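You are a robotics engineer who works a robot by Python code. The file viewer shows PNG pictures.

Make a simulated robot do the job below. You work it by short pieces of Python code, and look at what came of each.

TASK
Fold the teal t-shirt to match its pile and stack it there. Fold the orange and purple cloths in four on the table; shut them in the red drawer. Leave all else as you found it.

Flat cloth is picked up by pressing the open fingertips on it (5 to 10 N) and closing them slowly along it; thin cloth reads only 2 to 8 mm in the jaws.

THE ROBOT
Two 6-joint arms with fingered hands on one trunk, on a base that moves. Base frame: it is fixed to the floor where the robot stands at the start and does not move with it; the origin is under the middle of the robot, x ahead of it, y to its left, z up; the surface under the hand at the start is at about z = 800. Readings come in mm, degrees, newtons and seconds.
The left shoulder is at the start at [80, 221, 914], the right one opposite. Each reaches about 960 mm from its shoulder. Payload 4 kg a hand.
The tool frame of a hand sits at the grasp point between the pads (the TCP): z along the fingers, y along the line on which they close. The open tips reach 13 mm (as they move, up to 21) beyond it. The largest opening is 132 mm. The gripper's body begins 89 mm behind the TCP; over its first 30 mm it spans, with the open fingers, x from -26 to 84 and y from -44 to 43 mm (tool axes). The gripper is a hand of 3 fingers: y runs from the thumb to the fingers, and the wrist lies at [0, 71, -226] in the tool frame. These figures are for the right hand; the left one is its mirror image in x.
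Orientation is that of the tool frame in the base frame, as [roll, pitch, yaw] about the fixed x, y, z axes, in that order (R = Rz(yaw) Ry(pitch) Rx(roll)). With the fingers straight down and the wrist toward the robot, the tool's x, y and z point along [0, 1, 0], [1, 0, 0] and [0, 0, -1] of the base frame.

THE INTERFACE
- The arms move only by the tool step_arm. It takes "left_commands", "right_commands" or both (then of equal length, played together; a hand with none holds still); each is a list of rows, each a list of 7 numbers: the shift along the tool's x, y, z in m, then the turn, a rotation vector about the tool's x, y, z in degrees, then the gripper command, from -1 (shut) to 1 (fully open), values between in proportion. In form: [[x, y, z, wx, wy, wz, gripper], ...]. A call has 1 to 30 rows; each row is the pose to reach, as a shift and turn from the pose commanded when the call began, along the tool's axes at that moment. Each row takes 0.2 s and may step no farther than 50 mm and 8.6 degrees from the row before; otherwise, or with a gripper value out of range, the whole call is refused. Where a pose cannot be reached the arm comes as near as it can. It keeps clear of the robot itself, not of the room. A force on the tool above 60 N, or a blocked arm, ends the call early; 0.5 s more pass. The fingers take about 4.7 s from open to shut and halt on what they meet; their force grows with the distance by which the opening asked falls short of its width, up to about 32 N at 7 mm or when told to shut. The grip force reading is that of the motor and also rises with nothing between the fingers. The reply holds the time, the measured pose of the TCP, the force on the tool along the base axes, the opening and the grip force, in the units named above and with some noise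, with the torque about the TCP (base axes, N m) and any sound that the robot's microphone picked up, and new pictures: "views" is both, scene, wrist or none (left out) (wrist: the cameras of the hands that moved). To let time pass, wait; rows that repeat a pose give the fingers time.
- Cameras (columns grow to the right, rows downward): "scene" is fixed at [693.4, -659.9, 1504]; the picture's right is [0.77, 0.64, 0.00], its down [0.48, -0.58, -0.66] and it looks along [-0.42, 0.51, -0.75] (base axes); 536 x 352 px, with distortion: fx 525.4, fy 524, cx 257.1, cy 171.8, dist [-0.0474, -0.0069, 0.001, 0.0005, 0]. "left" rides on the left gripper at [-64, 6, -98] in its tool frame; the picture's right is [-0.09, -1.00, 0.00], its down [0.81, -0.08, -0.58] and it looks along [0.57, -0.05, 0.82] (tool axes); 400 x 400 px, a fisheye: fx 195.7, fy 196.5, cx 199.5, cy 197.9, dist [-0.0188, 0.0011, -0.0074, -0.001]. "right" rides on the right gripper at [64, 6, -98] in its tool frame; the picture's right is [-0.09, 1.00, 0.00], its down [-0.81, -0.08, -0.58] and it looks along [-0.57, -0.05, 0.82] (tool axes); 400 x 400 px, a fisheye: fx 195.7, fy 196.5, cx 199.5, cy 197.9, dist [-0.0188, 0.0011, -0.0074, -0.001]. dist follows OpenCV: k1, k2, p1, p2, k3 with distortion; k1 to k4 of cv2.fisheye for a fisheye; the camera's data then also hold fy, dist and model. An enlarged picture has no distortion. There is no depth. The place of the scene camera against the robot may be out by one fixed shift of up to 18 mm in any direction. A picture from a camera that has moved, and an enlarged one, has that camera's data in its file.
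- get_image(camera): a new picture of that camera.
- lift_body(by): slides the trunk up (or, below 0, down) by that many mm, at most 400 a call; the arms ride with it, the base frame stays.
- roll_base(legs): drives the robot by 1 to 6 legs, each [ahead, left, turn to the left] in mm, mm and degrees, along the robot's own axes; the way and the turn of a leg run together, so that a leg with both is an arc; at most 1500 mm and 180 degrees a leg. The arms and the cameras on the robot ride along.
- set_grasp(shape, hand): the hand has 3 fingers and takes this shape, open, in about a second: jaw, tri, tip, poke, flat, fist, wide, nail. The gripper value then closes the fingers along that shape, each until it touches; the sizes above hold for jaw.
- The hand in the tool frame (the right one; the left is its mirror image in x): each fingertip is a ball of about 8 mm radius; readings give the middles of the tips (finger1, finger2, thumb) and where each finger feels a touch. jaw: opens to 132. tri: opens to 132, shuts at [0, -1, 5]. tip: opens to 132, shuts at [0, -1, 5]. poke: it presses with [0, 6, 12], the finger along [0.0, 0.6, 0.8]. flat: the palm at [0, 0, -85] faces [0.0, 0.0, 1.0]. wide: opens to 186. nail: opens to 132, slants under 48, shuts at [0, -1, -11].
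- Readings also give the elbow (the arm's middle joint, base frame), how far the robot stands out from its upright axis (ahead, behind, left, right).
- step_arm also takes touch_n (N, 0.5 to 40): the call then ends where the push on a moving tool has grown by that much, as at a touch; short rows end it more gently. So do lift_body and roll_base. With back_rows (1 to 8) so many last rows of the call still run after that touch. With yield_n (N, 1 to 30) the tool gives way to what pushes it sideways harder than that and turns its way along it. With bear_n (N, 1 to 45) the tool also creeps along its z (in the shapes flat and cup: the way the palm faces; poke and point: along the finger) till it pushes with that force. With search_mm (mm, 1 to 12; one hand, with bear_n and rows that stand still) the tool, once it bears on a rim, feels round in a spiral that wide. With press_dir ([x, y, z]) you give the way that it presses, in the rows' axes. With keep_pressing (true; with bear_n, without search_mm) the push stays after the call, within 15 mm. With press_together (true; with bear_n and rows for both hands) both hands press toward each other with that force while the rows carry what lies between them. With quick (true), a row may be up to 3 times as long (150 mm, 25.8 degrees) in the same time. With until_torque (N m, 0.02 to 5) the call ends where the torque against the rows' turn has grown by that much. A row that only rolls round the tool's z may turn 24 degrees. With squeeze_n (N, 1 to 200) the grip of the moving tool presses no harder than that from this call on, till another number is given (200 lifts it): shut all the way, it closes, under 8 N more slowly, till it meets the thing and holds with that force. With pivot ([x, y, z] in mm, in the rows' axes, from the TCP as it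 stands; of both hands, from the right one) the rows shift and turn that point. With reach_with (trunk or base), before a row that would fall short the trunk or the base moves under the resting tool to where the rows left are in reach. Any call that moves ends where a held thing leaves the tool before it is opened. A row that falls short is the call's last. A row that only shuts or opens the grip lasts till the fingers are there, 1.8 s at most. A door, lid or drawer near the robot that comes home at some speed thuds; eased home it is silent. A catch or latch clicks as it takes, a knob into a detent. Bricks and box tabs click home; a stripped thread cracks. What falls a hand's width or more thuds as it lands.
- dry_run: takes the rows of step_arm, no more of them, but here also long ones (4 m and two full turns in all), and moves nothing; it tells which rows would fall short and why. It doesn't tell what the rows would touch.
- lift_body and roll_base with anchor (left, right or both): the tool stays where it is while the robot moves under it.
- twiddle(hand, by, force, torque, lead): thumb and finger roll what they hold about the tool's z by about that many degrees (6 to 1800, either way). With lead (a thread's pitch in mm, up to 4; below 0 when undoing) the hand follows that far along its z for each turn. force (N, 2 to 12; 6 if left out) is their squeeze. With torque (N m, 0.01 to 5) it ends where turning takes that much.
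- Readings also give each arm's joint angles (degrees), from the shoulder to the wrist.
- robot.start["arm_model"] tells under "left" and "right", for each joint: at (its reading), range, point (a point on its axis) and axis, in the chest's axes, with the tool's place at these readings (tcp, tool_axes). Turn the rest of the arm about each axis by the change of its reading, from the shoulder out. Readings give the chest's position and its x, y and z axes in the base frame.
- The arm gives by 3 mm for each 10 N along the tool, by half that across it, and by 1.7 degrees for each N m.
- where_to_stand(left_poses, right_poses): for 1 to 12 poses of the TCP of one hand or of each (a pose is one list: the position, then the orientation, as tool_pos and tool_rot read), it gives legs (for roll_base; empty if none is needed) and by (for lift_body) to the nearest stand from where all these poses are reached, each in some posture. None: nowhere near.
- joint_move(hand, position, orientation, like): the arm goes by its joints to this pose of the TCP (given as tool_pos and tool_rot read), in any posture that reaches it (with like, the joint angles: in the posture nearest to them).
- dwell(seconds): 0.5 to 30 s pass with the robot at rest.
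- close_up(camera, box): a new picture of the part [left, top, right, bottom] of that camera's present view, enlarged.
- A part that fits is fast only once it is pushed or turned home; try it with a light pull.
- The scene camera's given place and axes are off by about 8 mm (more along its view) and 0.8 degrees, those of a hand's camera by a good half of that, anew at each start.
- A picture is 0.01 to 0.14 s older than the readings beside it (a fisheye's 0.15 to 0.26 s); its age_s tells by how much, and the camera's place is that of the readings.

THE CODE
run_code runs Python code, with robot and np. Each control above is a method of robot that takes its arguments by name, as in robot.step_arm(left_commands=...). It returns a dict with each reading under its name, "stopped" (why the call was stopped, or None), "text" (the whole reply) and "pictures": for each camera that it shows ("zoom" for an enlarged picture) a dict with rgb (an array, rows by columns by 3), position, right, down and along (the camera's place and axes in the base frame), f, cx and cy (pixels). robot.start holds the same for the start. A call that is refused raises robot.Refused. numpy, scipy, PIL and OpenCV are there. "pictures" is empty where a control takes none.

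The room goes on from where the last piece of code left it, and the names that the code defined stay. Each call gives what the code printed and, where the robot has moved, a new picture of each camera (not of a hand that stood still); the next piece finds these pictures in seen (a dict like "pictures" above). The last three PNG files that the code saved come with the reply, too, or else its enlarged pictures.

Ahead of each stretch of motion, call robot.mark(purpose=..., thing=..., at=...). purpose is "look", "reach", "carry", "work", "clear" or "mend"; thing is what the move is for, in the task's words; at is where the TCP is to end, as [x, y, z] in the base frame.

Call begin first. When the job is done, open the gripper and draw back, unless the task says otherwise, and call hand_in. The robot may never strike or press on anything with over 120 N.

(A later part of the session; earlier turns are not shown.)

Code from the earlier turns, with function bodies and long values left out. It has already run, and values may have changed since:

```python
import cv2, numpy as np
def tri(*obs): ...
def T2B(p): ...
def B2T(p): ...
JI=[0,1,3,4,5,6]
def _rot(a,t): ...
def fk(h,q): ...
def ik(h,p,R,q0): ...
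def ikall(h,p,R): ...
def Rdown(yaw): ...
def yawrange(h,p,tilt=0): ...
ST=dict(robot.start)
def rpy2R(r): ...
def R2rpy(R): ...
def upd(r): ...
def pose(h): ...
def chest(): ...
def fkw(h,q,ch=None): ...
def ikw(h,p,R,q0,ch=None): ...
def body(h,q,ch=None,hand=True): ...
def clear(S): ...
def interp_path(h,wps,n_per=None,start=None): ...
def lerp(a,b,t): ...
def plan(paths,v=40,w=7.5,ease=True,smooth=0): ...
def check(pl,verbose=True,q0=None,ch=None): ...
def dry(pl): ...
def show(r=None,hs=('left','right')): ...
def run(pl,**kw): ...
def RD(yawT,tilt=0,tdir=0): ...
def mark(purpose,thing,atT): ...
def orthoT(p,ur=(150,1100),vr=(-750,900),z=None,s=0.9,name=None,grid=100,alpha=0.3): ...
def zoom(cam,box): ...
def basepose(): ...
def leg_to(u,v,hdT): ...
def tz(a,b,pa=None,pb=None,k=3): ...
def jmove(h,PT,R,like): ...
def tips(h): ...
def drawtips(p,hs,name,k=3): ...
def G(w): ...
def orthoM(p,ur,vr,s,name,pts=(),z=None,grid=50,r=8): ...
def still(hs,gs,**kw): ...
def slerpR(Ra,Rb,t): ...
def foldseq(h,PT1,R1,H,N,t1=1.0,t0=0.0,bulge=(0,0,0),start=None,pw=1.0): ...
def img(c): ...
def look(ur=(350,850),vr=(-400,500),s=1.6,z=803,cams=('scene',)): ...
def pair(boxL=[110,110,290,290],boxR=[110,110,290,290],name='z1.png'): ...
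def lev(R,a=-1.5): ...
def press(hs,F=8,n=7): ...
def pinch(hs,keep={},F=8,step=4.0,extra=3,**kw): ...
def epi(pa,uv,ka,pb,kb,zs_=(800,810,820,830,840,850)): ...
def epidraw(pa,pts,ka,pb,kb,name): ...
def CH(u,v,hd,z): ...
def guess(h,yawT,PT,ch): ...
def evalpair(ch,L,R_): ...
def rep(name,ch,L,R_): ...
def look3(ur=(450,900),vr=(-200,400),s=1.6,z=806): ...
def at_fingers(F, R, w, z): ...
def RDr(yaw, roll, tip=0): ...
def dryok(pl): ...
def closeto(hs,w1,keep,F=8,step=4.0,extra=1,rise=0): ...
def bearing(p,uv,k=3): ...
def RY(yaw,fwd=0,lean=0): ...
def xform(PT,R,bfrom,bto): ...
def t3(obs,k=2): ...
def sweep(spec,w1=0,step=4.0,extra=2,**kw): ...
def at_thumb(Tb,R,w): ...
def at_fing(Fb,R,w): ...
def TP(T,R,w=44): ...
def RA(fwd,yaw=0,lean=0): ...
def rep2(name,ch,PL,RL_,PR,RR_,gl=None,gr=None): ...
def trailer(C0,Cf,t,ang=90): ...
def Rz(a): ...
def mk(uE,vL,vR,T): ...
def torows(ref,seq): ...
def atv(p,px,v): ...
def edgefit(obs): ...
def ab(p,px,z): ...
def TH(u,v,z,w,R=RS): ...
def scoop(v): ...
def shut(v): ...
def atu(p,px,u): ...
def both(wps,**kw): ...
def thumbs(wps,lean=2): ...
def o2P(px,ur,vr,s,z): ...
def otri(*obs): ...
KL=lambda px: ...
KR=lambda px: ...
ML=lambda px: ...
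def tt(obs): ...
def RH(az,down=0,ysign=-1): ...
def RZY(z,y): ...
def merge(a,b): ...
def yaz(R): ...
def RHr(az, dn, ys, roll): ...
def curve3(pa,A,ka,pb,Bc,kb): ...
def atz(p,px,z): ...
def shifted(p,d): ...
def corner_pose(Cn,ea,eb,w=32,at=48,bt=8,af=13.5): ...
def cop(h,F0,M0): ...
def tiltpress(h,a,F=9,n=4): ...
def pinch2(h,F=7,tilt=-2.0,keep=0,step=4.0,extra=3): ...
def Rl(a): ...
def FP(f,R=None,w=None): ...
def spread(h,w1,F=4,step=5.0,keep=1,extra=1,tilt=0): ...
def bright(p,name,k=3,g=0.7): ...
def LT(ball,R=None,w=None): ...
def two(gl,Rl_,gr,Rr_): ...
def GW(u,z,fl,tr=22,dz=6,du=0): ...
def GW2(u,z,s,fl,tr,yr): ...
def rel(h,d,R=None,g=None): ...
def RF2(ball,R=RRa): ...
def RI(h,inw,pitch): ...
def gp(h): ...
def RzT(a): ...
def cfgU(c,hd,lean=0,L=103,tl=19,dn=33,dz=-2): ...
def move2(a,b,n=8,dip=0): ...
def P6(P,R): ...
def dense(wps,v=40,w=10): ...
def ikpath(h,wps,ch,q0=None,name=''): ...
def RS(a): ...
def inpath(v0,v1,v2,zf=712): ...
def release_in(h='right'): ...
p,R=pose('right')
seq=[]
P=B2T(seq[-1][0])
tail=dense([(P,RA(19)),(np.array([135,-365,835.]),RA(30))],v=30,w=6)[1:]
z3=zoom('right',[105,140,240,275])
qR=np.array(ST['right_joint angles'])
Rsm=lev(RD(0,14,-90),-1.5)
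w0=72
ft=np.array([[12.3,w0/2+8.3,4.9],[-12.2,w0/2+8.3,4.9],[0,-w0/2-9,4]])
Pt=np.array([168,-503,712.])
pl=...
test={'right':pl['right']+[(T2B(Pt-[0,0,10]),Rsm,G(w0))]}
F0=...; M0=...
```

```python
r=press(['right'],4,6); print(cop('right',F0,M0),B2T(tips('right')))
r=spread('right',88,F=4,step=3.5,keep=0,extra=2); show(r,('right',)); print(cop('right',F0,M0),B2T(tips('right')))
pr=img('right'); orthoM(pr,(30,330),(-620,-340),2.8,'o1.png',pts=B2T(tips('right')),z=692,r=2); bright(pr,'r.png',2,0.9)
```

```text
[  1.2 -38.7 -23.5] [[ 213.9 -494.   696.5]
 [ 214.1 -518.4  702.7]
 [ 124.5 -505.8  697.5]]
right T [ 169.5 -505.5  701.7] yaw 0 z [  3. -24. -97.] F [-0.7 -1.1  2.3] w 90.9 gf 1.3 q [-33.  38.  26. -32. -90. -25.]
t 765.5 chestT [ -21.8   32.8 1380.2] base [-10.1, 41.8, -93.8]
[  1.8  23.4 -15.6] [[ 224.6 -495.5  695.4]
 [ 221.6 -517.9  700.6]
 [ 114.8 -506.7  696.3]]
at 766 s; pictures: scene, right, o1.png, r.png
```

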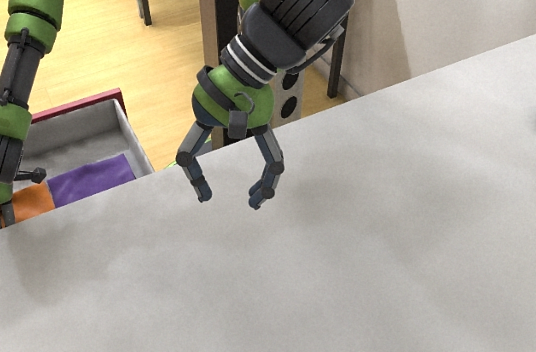

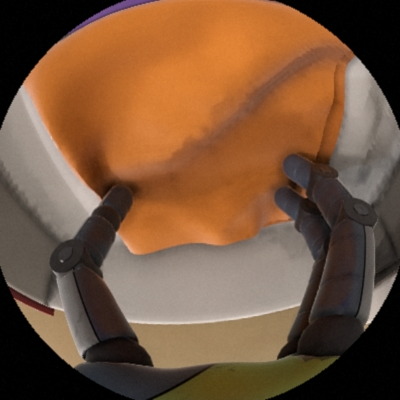

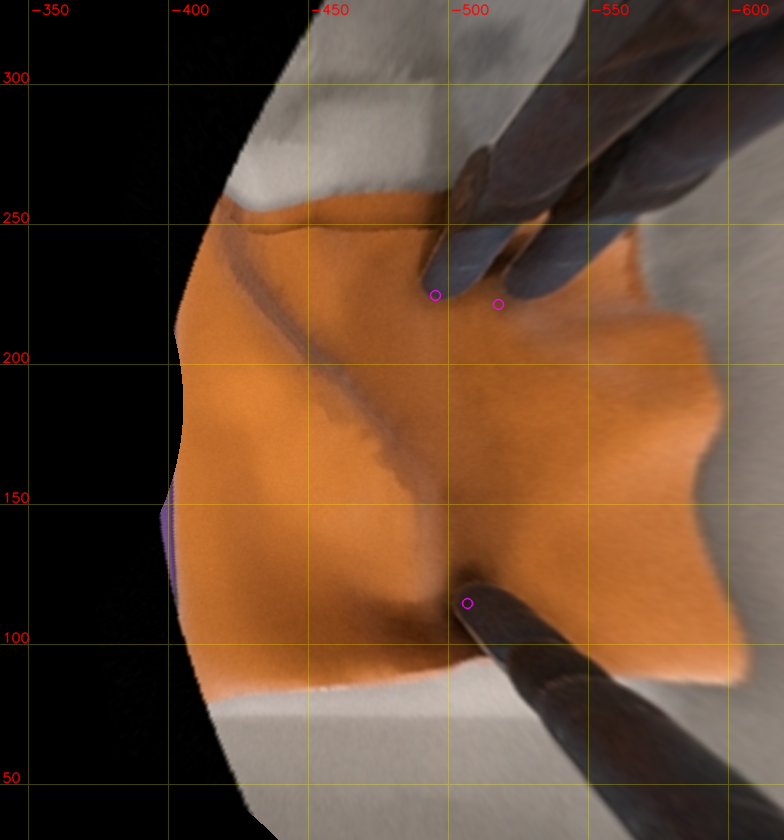

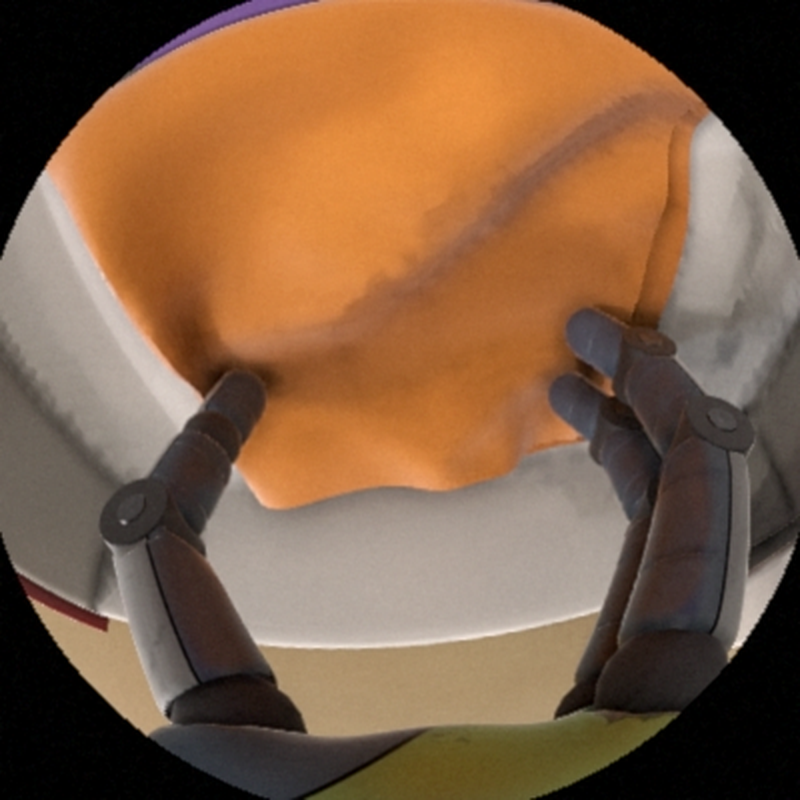

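```python
p,R=pose('right'); P=B2T(p)
pl=plan({'right':[(T2B(P+[0,0,14]),R,None),(T2B(P+[-6,3,45]),R,G(76)),(T2B((140,-470,800)),slerpR(R,RA(35),0.6),G(56)),(T2B((110,-440,845)),RA(35),G(44))]},v=22,w=6,smooth=0)
check(pl)
if dryok(pl):
    mark('clear','orange cloth',(110,-440,845))
    r=run(pl); show(r,('right',))
    pr2=img('right'); orthoT(pr2,ur=(30,330),vr=(-620,-180),z=690,s=2.4,name='o1.png',grid=50,alpha=0.2)
    z3=zoom('right',[90,70,250,250]); bright(z3,'z3.png',2,0.9); z1=zoom('scene',[0,140,150,240]); bright(z1,'z1.png',2,0.8)
```

```text
right rows 10 ikerr 0.0 jump 12 clear {'table': 52, 'wallL': 895, 'wallR': 139, 'wallB': 761} 
   qmin [ -33.    5.   31.  -32. -109.  -55.] qmax [-17.  36. 102.  -4. -93. -27.] end [ -17.    5.  102.   -4. -109.  -55.]
right T [ 109.4 -439.6  845.5] yaw 0 z [ 57.  -0. -82.] F [ 1.4 -2.3  0.9] w 43.6 gf 0.1 q [ -18.    4.  102.   -4. -110.  -55.]
t 768.2 chestT [ -22.6   33.1 1380.2] base [-10.1, 41.8, -93.8]
at 768 s; pictures: scene, right, o1.png, z3.png, z1.png
```

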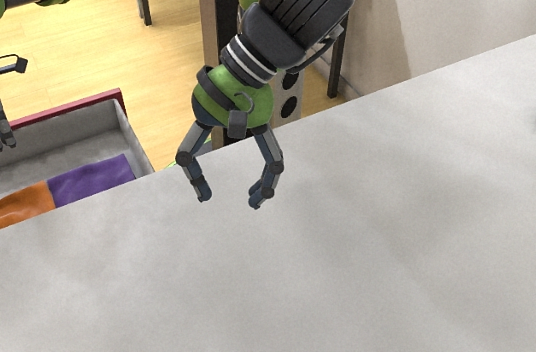

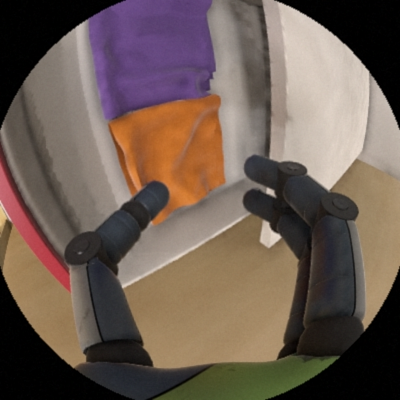

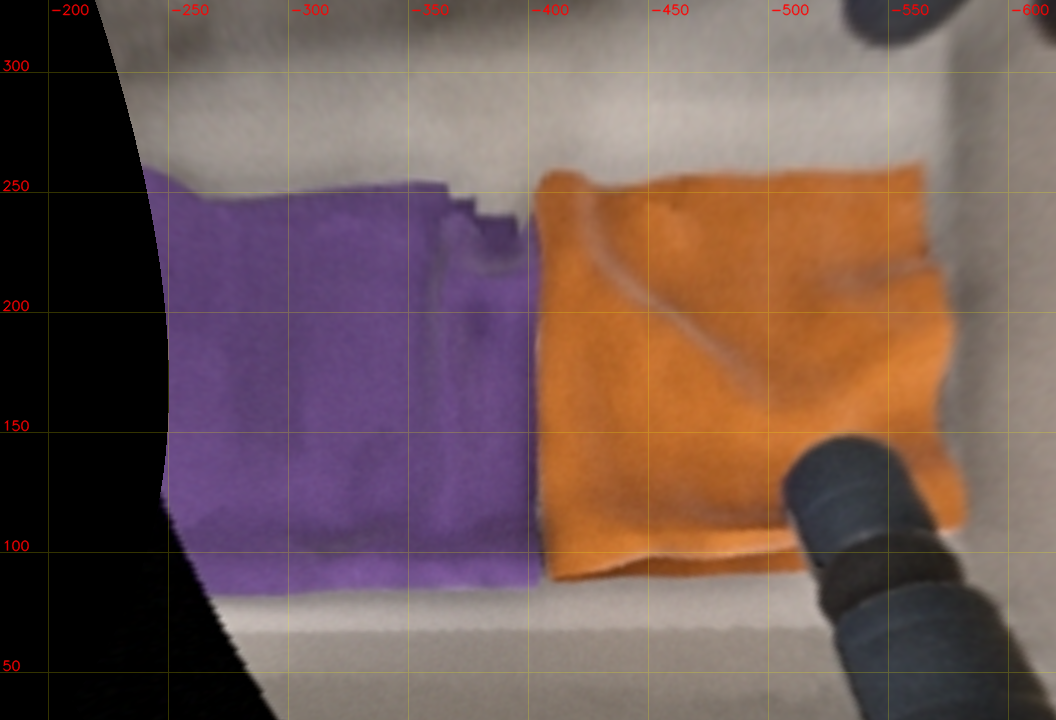

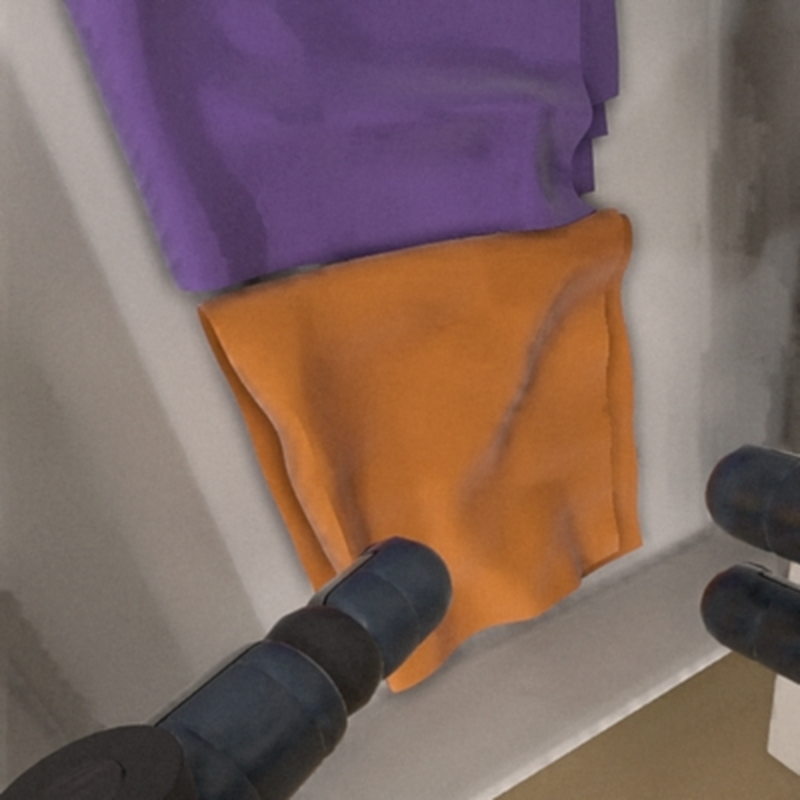

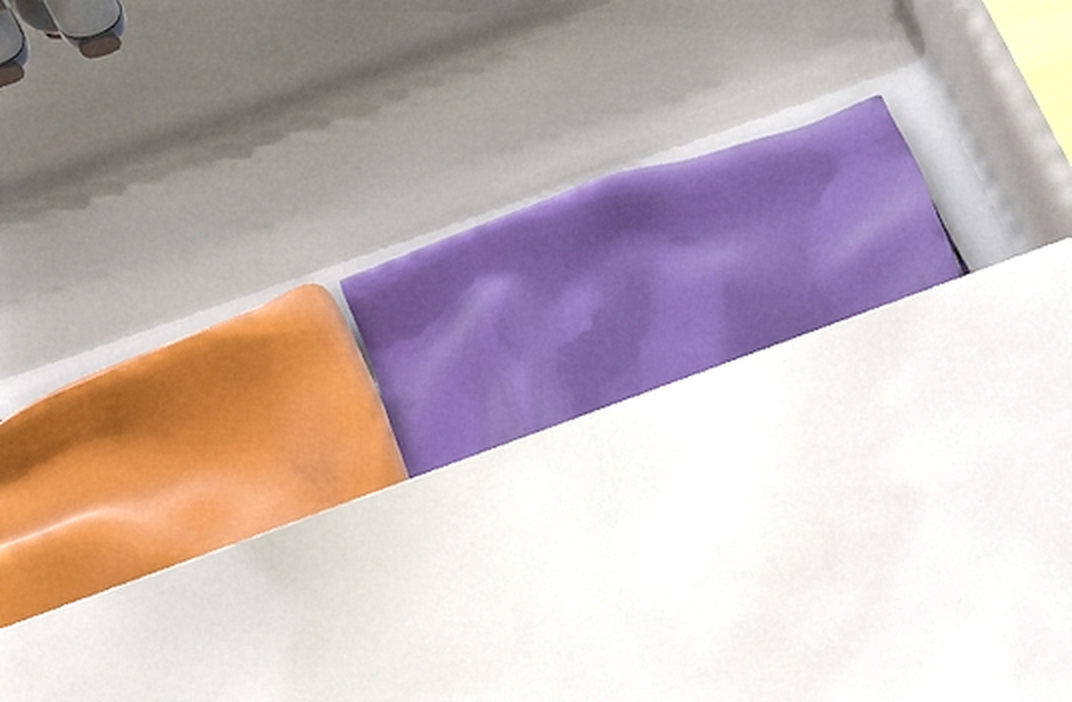

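```python
z1s=shifted(z1,(-2,-6,0))
curve3(z1s,[(300,285),(230,320),(160,347),(100,372),(40,398),(3,420)],2,z3,[(200,310),(225,355),(255,400),(281,432),(290,470),(315,515),(335,555)],2)
print('purple'); curve3(z1s,[(342,281),(450,240),(540,203)],2,z3,[(185,288),(160,245),(125,160),(95,80),(70,10)],2)
print('right edge',[tt([(pr,a,2),(z3,b,2)]) for a,b in (((272,497),(398,690)),((437,491),(545,612)))])
```

```text
(300, 285) [  89. -417.  702.] [0.1 0.1] [216. 338.]
(230, 320) [  94. -438.  703.] [0.1 0.1] [258. 404.]
(160, 347) [  97. -457.  704.] [0.1 0.1] [288. 460.]
(100, 372) [  99. -474.  705.] [0.1 0.1] [308. 503.]
(40, 398) [ 101. -491.  705.] [0.1 0.1] [329. 543.]
(3, 420) [ 102. -500.  702.] [1.8 1.8] [335. 555.]
purple
(342, 281) [  87. -405.  695.] [1.6 1.6] [185. 288.]
(450, 240) [  84. -375.  694.] [0.1 0.1] [130. 173.]
(540, 203) [  84. -347.  697.] [0.1 0.1] [80. 37.]
right edge [(array([ 108., -566.,  707.]), array([1.3, 1.3])), (array([ 180., -555.,  715.]), array([2.2, 2.2]))]
at 768 s; pictures: none, as the robot has not moved
```

```python
RP=RA(76); zp=758
pl=plan({'right':[(T2B((10,-420,858)),RA(52),G(20)),(T2B((-75,-402,835)),RA(68),G(4)),(T2B((-88,-400,785)),RP,-1),(T2B((-78,-400,zp)),RP,-1),(T2B((-64,-400,zp)),RP,-1)]},v=26,w=7,smooth=1)
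push=[(T2B((u,-400,zp)),RP,-1) for u in (-58,-52,-45,-35,-20,0,22,44,66,88,110,132,152,170,186,200,210,217)]
test={'right':pl['right']+push+[(T2B((255,-400,zp)),RP,-1)]}; check(test)
if dryok(test):
    mark('reach','red drawer, front',(-60,-400,zp))
    r=run(pl); show(r,('right',)); Fh0=np.array(ST['right_ft_force'])
    mark('work','red drawer, push shut',(248,-400,zp))
    r=run({'right':push}); show(r,('right',)); print(B2T(np.array(ST['right_ft_force'])-Fh0),B2T(tips('right')))
    bright(img('right'),'r.png',2,0.8); z1=zoom('scene',[0,130,180,250]); bright(z1,'z1.png',2,0.8)
```

```text
right rows 32 ikerr 0.0 jump 7 clear {'table': 79, 'wallL': 817, 'wallR': 163, 'wallB': 876} 
   qmin [ -23.  -13.   70.   -3. -109. -109.] qmax [ 34.   4. 113.  37. -53. -56.] end [-23.   4.  70.  33. -53. -63.]
right T [ -63.9 -399.1  757.5] yaw 0 z [ 97.  -0. -24.] F [ 2.1 -4.7  1.9] w 0.0 gf 2.8 q [  31.  -10.   86.   35.  -85. -108.]
t 771.9 chestT [ -23.5   33.5 1380.2] base [-10.1, 41.8, -93.8]
right T [ 212.4 -399.7  757.9] yaw 0 z [ 97.   0. -24.] F [-10.   -3.3   6.4] w 0.0 gf 3.2 q [-18.   0.  75.  34. -57. -67.]
t 776.0 chestT [ -24.7   33.9 1380.2] base [-10.1, 41.8, -93.8]
[-12.1   1.5   4.5] [[ 216.  -387.   759.6]
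 [ 216.7 -412.1  759.1]
 [ 212.4 -400.1  751.8]]
at 776 s; pictures: scene, right, r.png, z1.png
```

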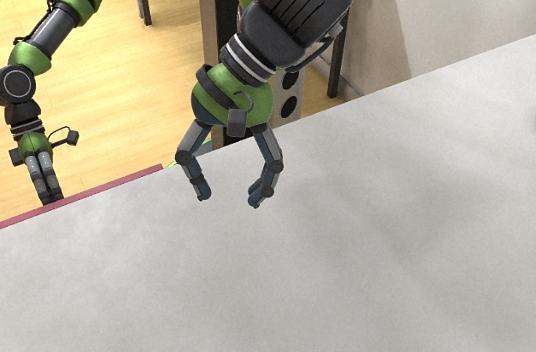

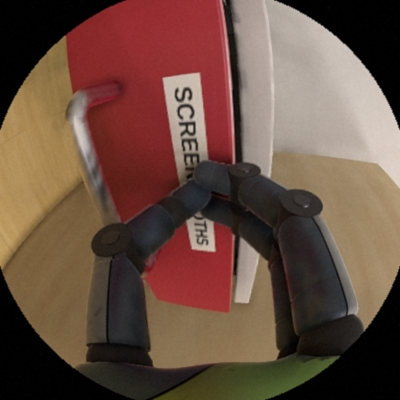

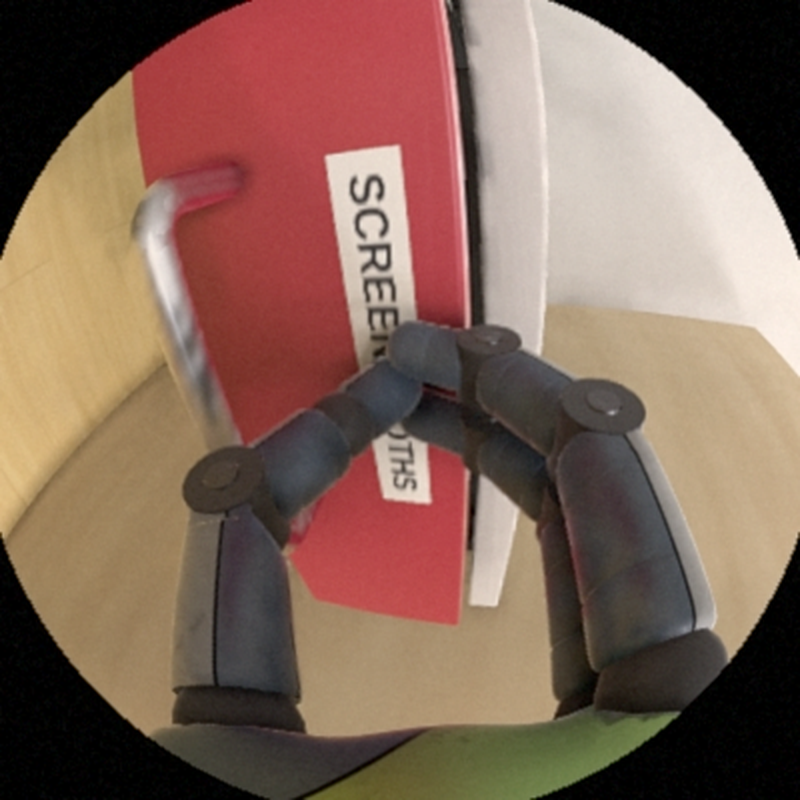

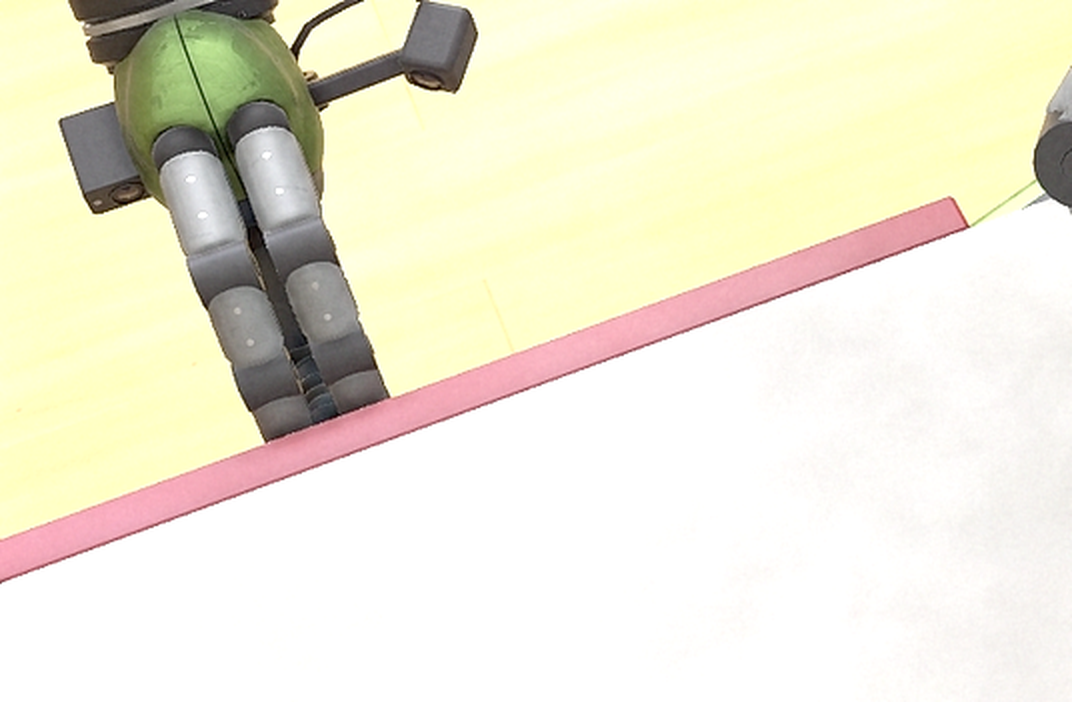

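```python
p,R=pose('right'); p=p+T2B((4,0,0))
seq=[(p+T2B((d,0,0)),R,-1) for d in list(np.arange(4,29,4))+list(np.arange(30,56,2))]
r=run({'right':seq},touch_n=10); show(r,('right',)); print(B2T(np.array(ST['right_ft_force'])-Fh0),B2T(tips('right')))
print([l for l in r['text'].split('\n') if 'sound' in l.lower() or 'click' in l.lower() or 'thud' in l.lower()])
bright(img('right'),'r.png',2,0.8); z1=zoom('scene',[0,130,180,250]); bright(z1,'z1.png',2,0.8)
```

```text
STOPPED: stopped in row 18 (right hand): the force on the tool changed by as much as was asked; the commanded pose now lies on the row's line, as far along as the tool got
STOPPED: stopped in row 18 (right hand): the force on the tool changed by as much as was asked; the commanded pose now lies on the row's line, as far along as the tool got
right T [ 257.5 -398.7  752.4] yaw -2 z [ 97.   0. -25.] F [-2.2 -6.   1.2] w 0.0 gf 31.9 q [-23.   5.  69.  32. -53. -62.]
t 780.3 chestT [ -22.1   33.2 1380.3] base [-9.8, 41.6, -93.8]
[-4.3 -1.3 -0.7] [[ 257.8 -386.4  750.3]
 [ 258.2 -410.8  751.3]
 [ 256.2 -398.5  752.6]]
['heard: click']
at 780 s; pictures: scene, right, r.png, z1.png
```

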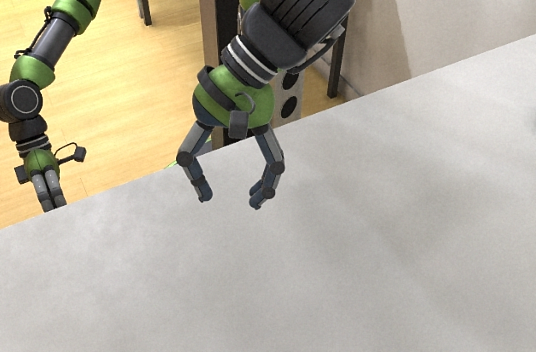

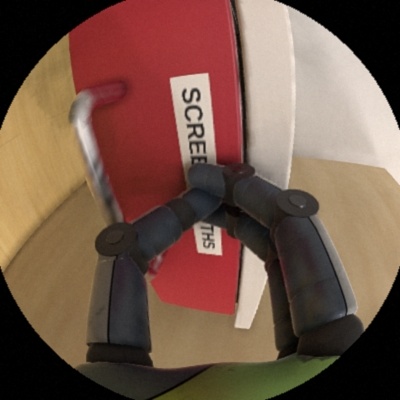

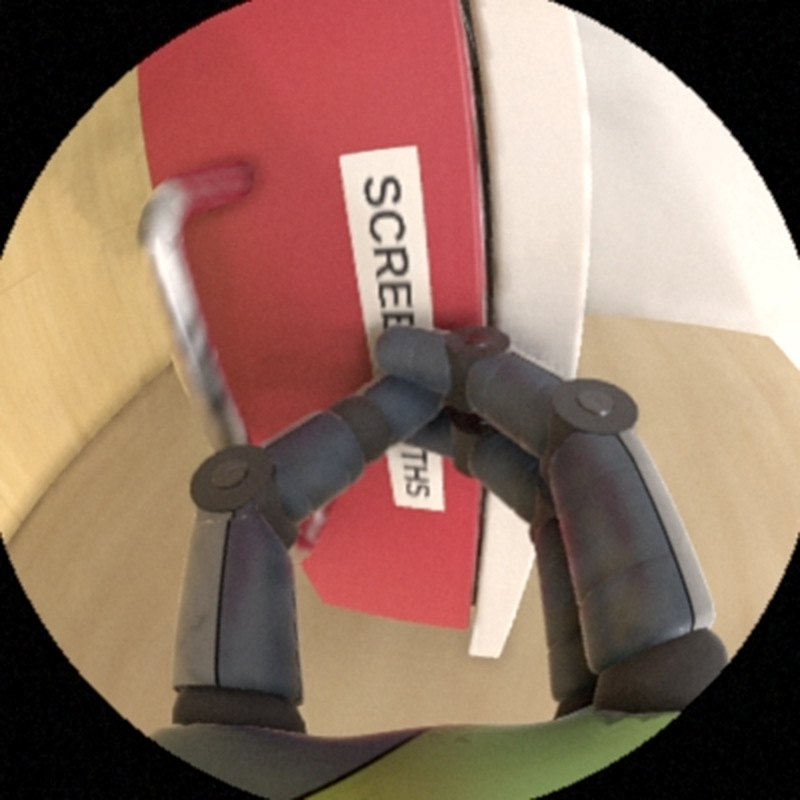

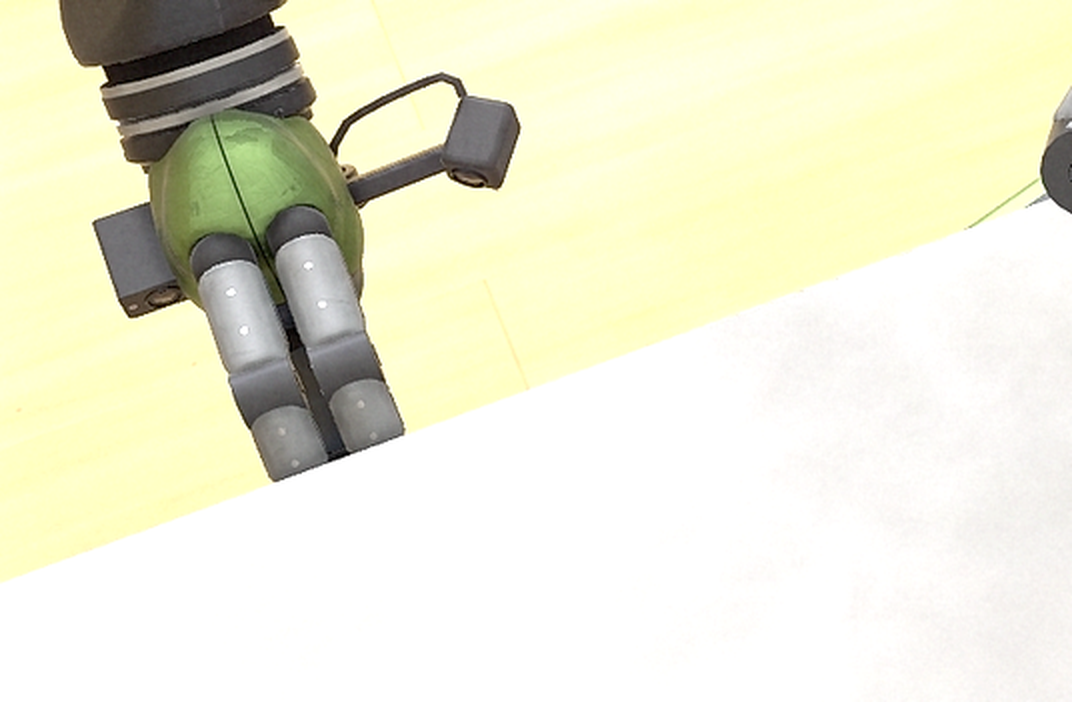

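```python
print(pose('right'))
pl=plan({'right':[rel('right',(-25,0,4)),(T2B((195,-400,765)),RA(76),G(20)),(T2B((150,-400,800)),RA(72),G(60))]},v=22,smooth=1)
print(dryok(pl))
```

```text
(array([  81.2, -467.6,  752.4]), array([[ 0.4,  0.2,  0.9],
       [ 0.9, -0.1, -0.4],
       [ 0. ,  1. , -0.3]]))
True
at 780 s; pictures: scene
```

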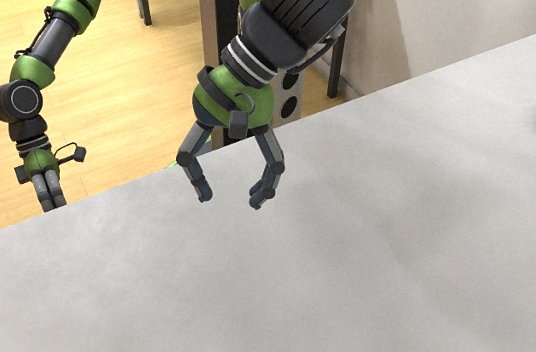

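```python
mark('clear','red drawer',(150,-400,800))
pl=plan({'right':[rel('right',(-25,0,4)),(T2B((195,-400,765)),RA(76),G(20)),(T2B((150,-400,800)),RA(72),G(80))]},v=22,smooth=1)
if dryok(pl):
    r=run(pl); show(r); print(r['text'][-900:])
```

```text
left T [ 529.  -189.8 1010.3] yaw 61 z [ 31. -22. -93.] F [0.7 1.9 0.9] w 43.8 gf 0.0 q [  49.   -1.  135.   48. -110.  102.]
right T [ 151.4 -400.2  800.9] yaw 1 z [ 95.  -0. -31.] F [ 2.6 -4.8  1.7] w 80.1 gf 0.0 q [-11.  -7.  92.  29. -70. -67.]
t 782.2 chestT [ -23.    33.5 1380.2] base [-10.1, 41.8, -93.8]
eft_shape: jaw
left_fingertips: [[-11.3, 29.8, 5.0], [11.8, 29.9, 4.8], [-0.3, -31.7, 4.0]]
left_joint angles: [49.4, -0.9, 0.0, 135.3, 48.5, -109.5, 102.5]
left_elbow: [229.0, -75.0, 1005.0]
right_tool_pos: [-17.0, -427.5, 800.9]
right_tool_rot: [107.8, 0.2, 67.0]
right_ft_force: [0.5, -5.4, 1.7]
right_moment: [0.42, 0.34, 0.69]
right_gripper_width: 80.1
right_grasp_force: 0.0
right_shape: jaw
right_fingertips: [[12.1, 46.5, 5.8], [-12.5, 46.8, 5.5], [0.1, -49.1, 3.9]]
right_joint angles: [-10.6, -7.1, 0.0, 92.4, 29.4, -70.2, -66.6]
right_elbow: [-235.0, -15.0, 1004.0]
right joints allow a turn about the tool's z of: [260.0, -70.0]
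trunk travel left (down, up): [-633.0, 207.0]
robot x, y, heading: [-10.1, 41.8, -93.8]
stands out: [500.0, 290.0, 510.0, 300.0]
chest position: [-8.1, 39.8, 1380.2]
chest axes: [[-0.0651, -0.9979, -0.0013], [0.9979, -0.0651, -0.0005], [0.0005, -0.0014, 1.0]]
at 782 s; pictures: scene, right
```

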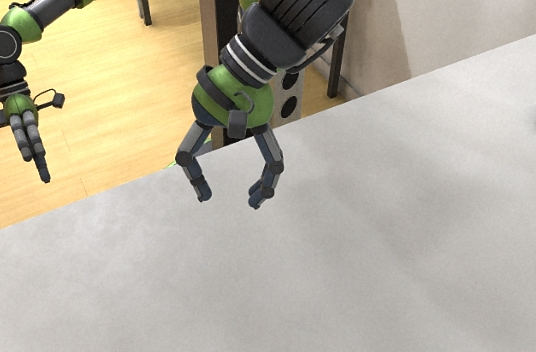

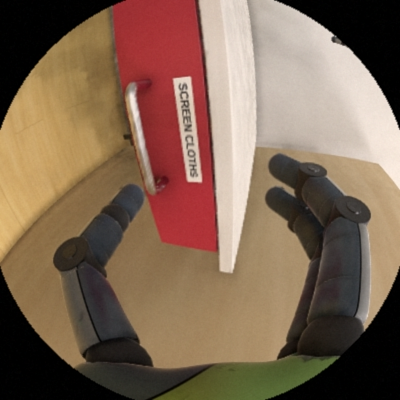

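```python
from PIL import Image
a=robot.get_image(camera='left')['pictures']['left']['rgb']
b=robot.get_image(camera='right')['pictures']['right']['rgb']
Image.fromarray(np.asarray(a,dtype=np.uint8)).resize((800,800),Image.LANCZOS).save('final_left.png')
Image.fromarray(np.asarray(b,dtype=np.uint8)).resize((800,800),Image.LANCZOS).save('final_right.png')
```

```text
at 782 s; pictures: final_left.png, final_right.png
```

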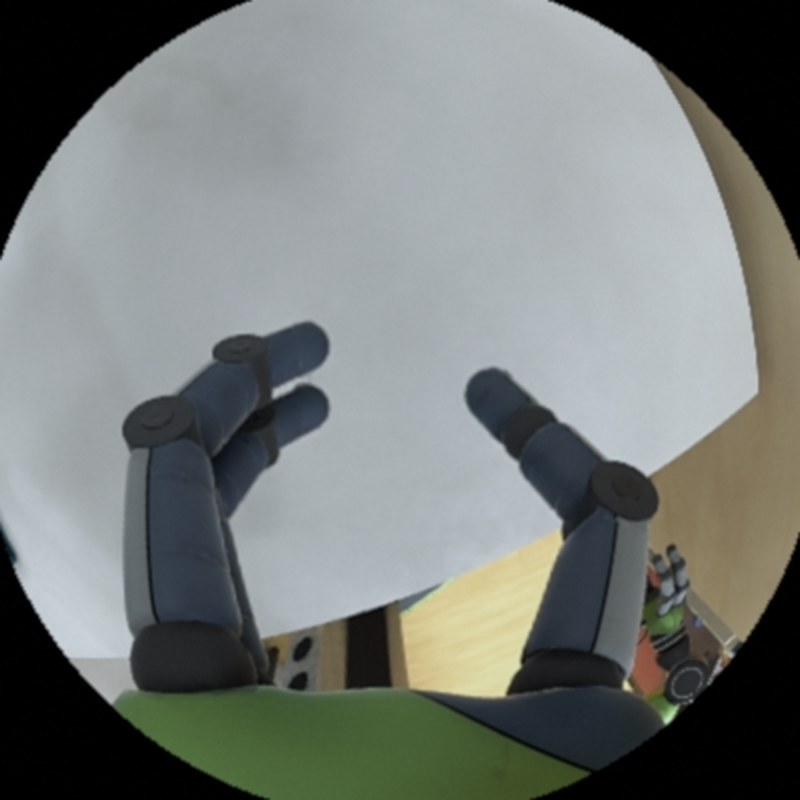

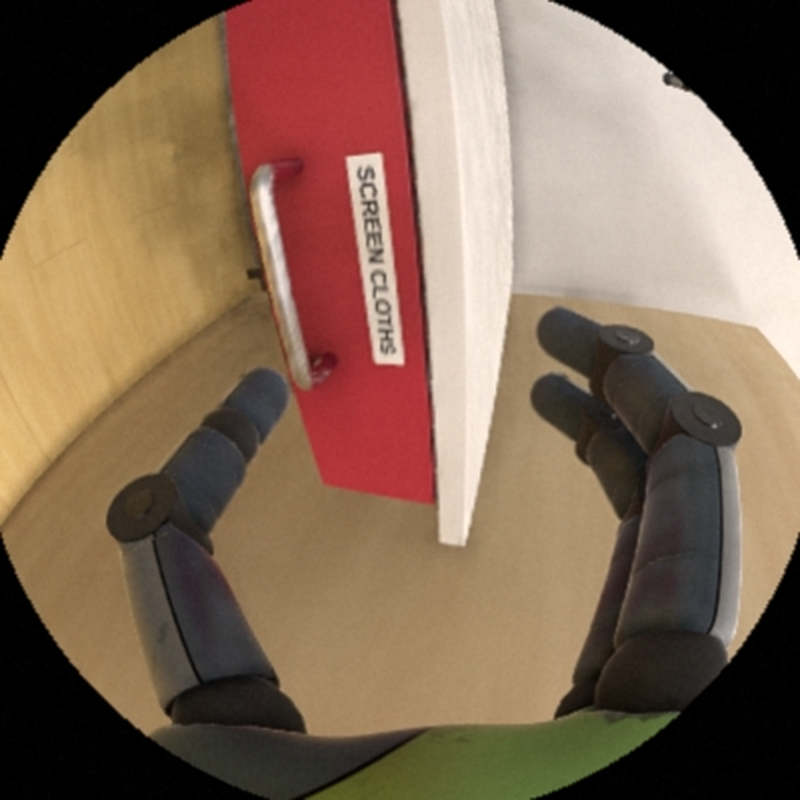

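Request:
hand_in()

```text
Handed in.
```

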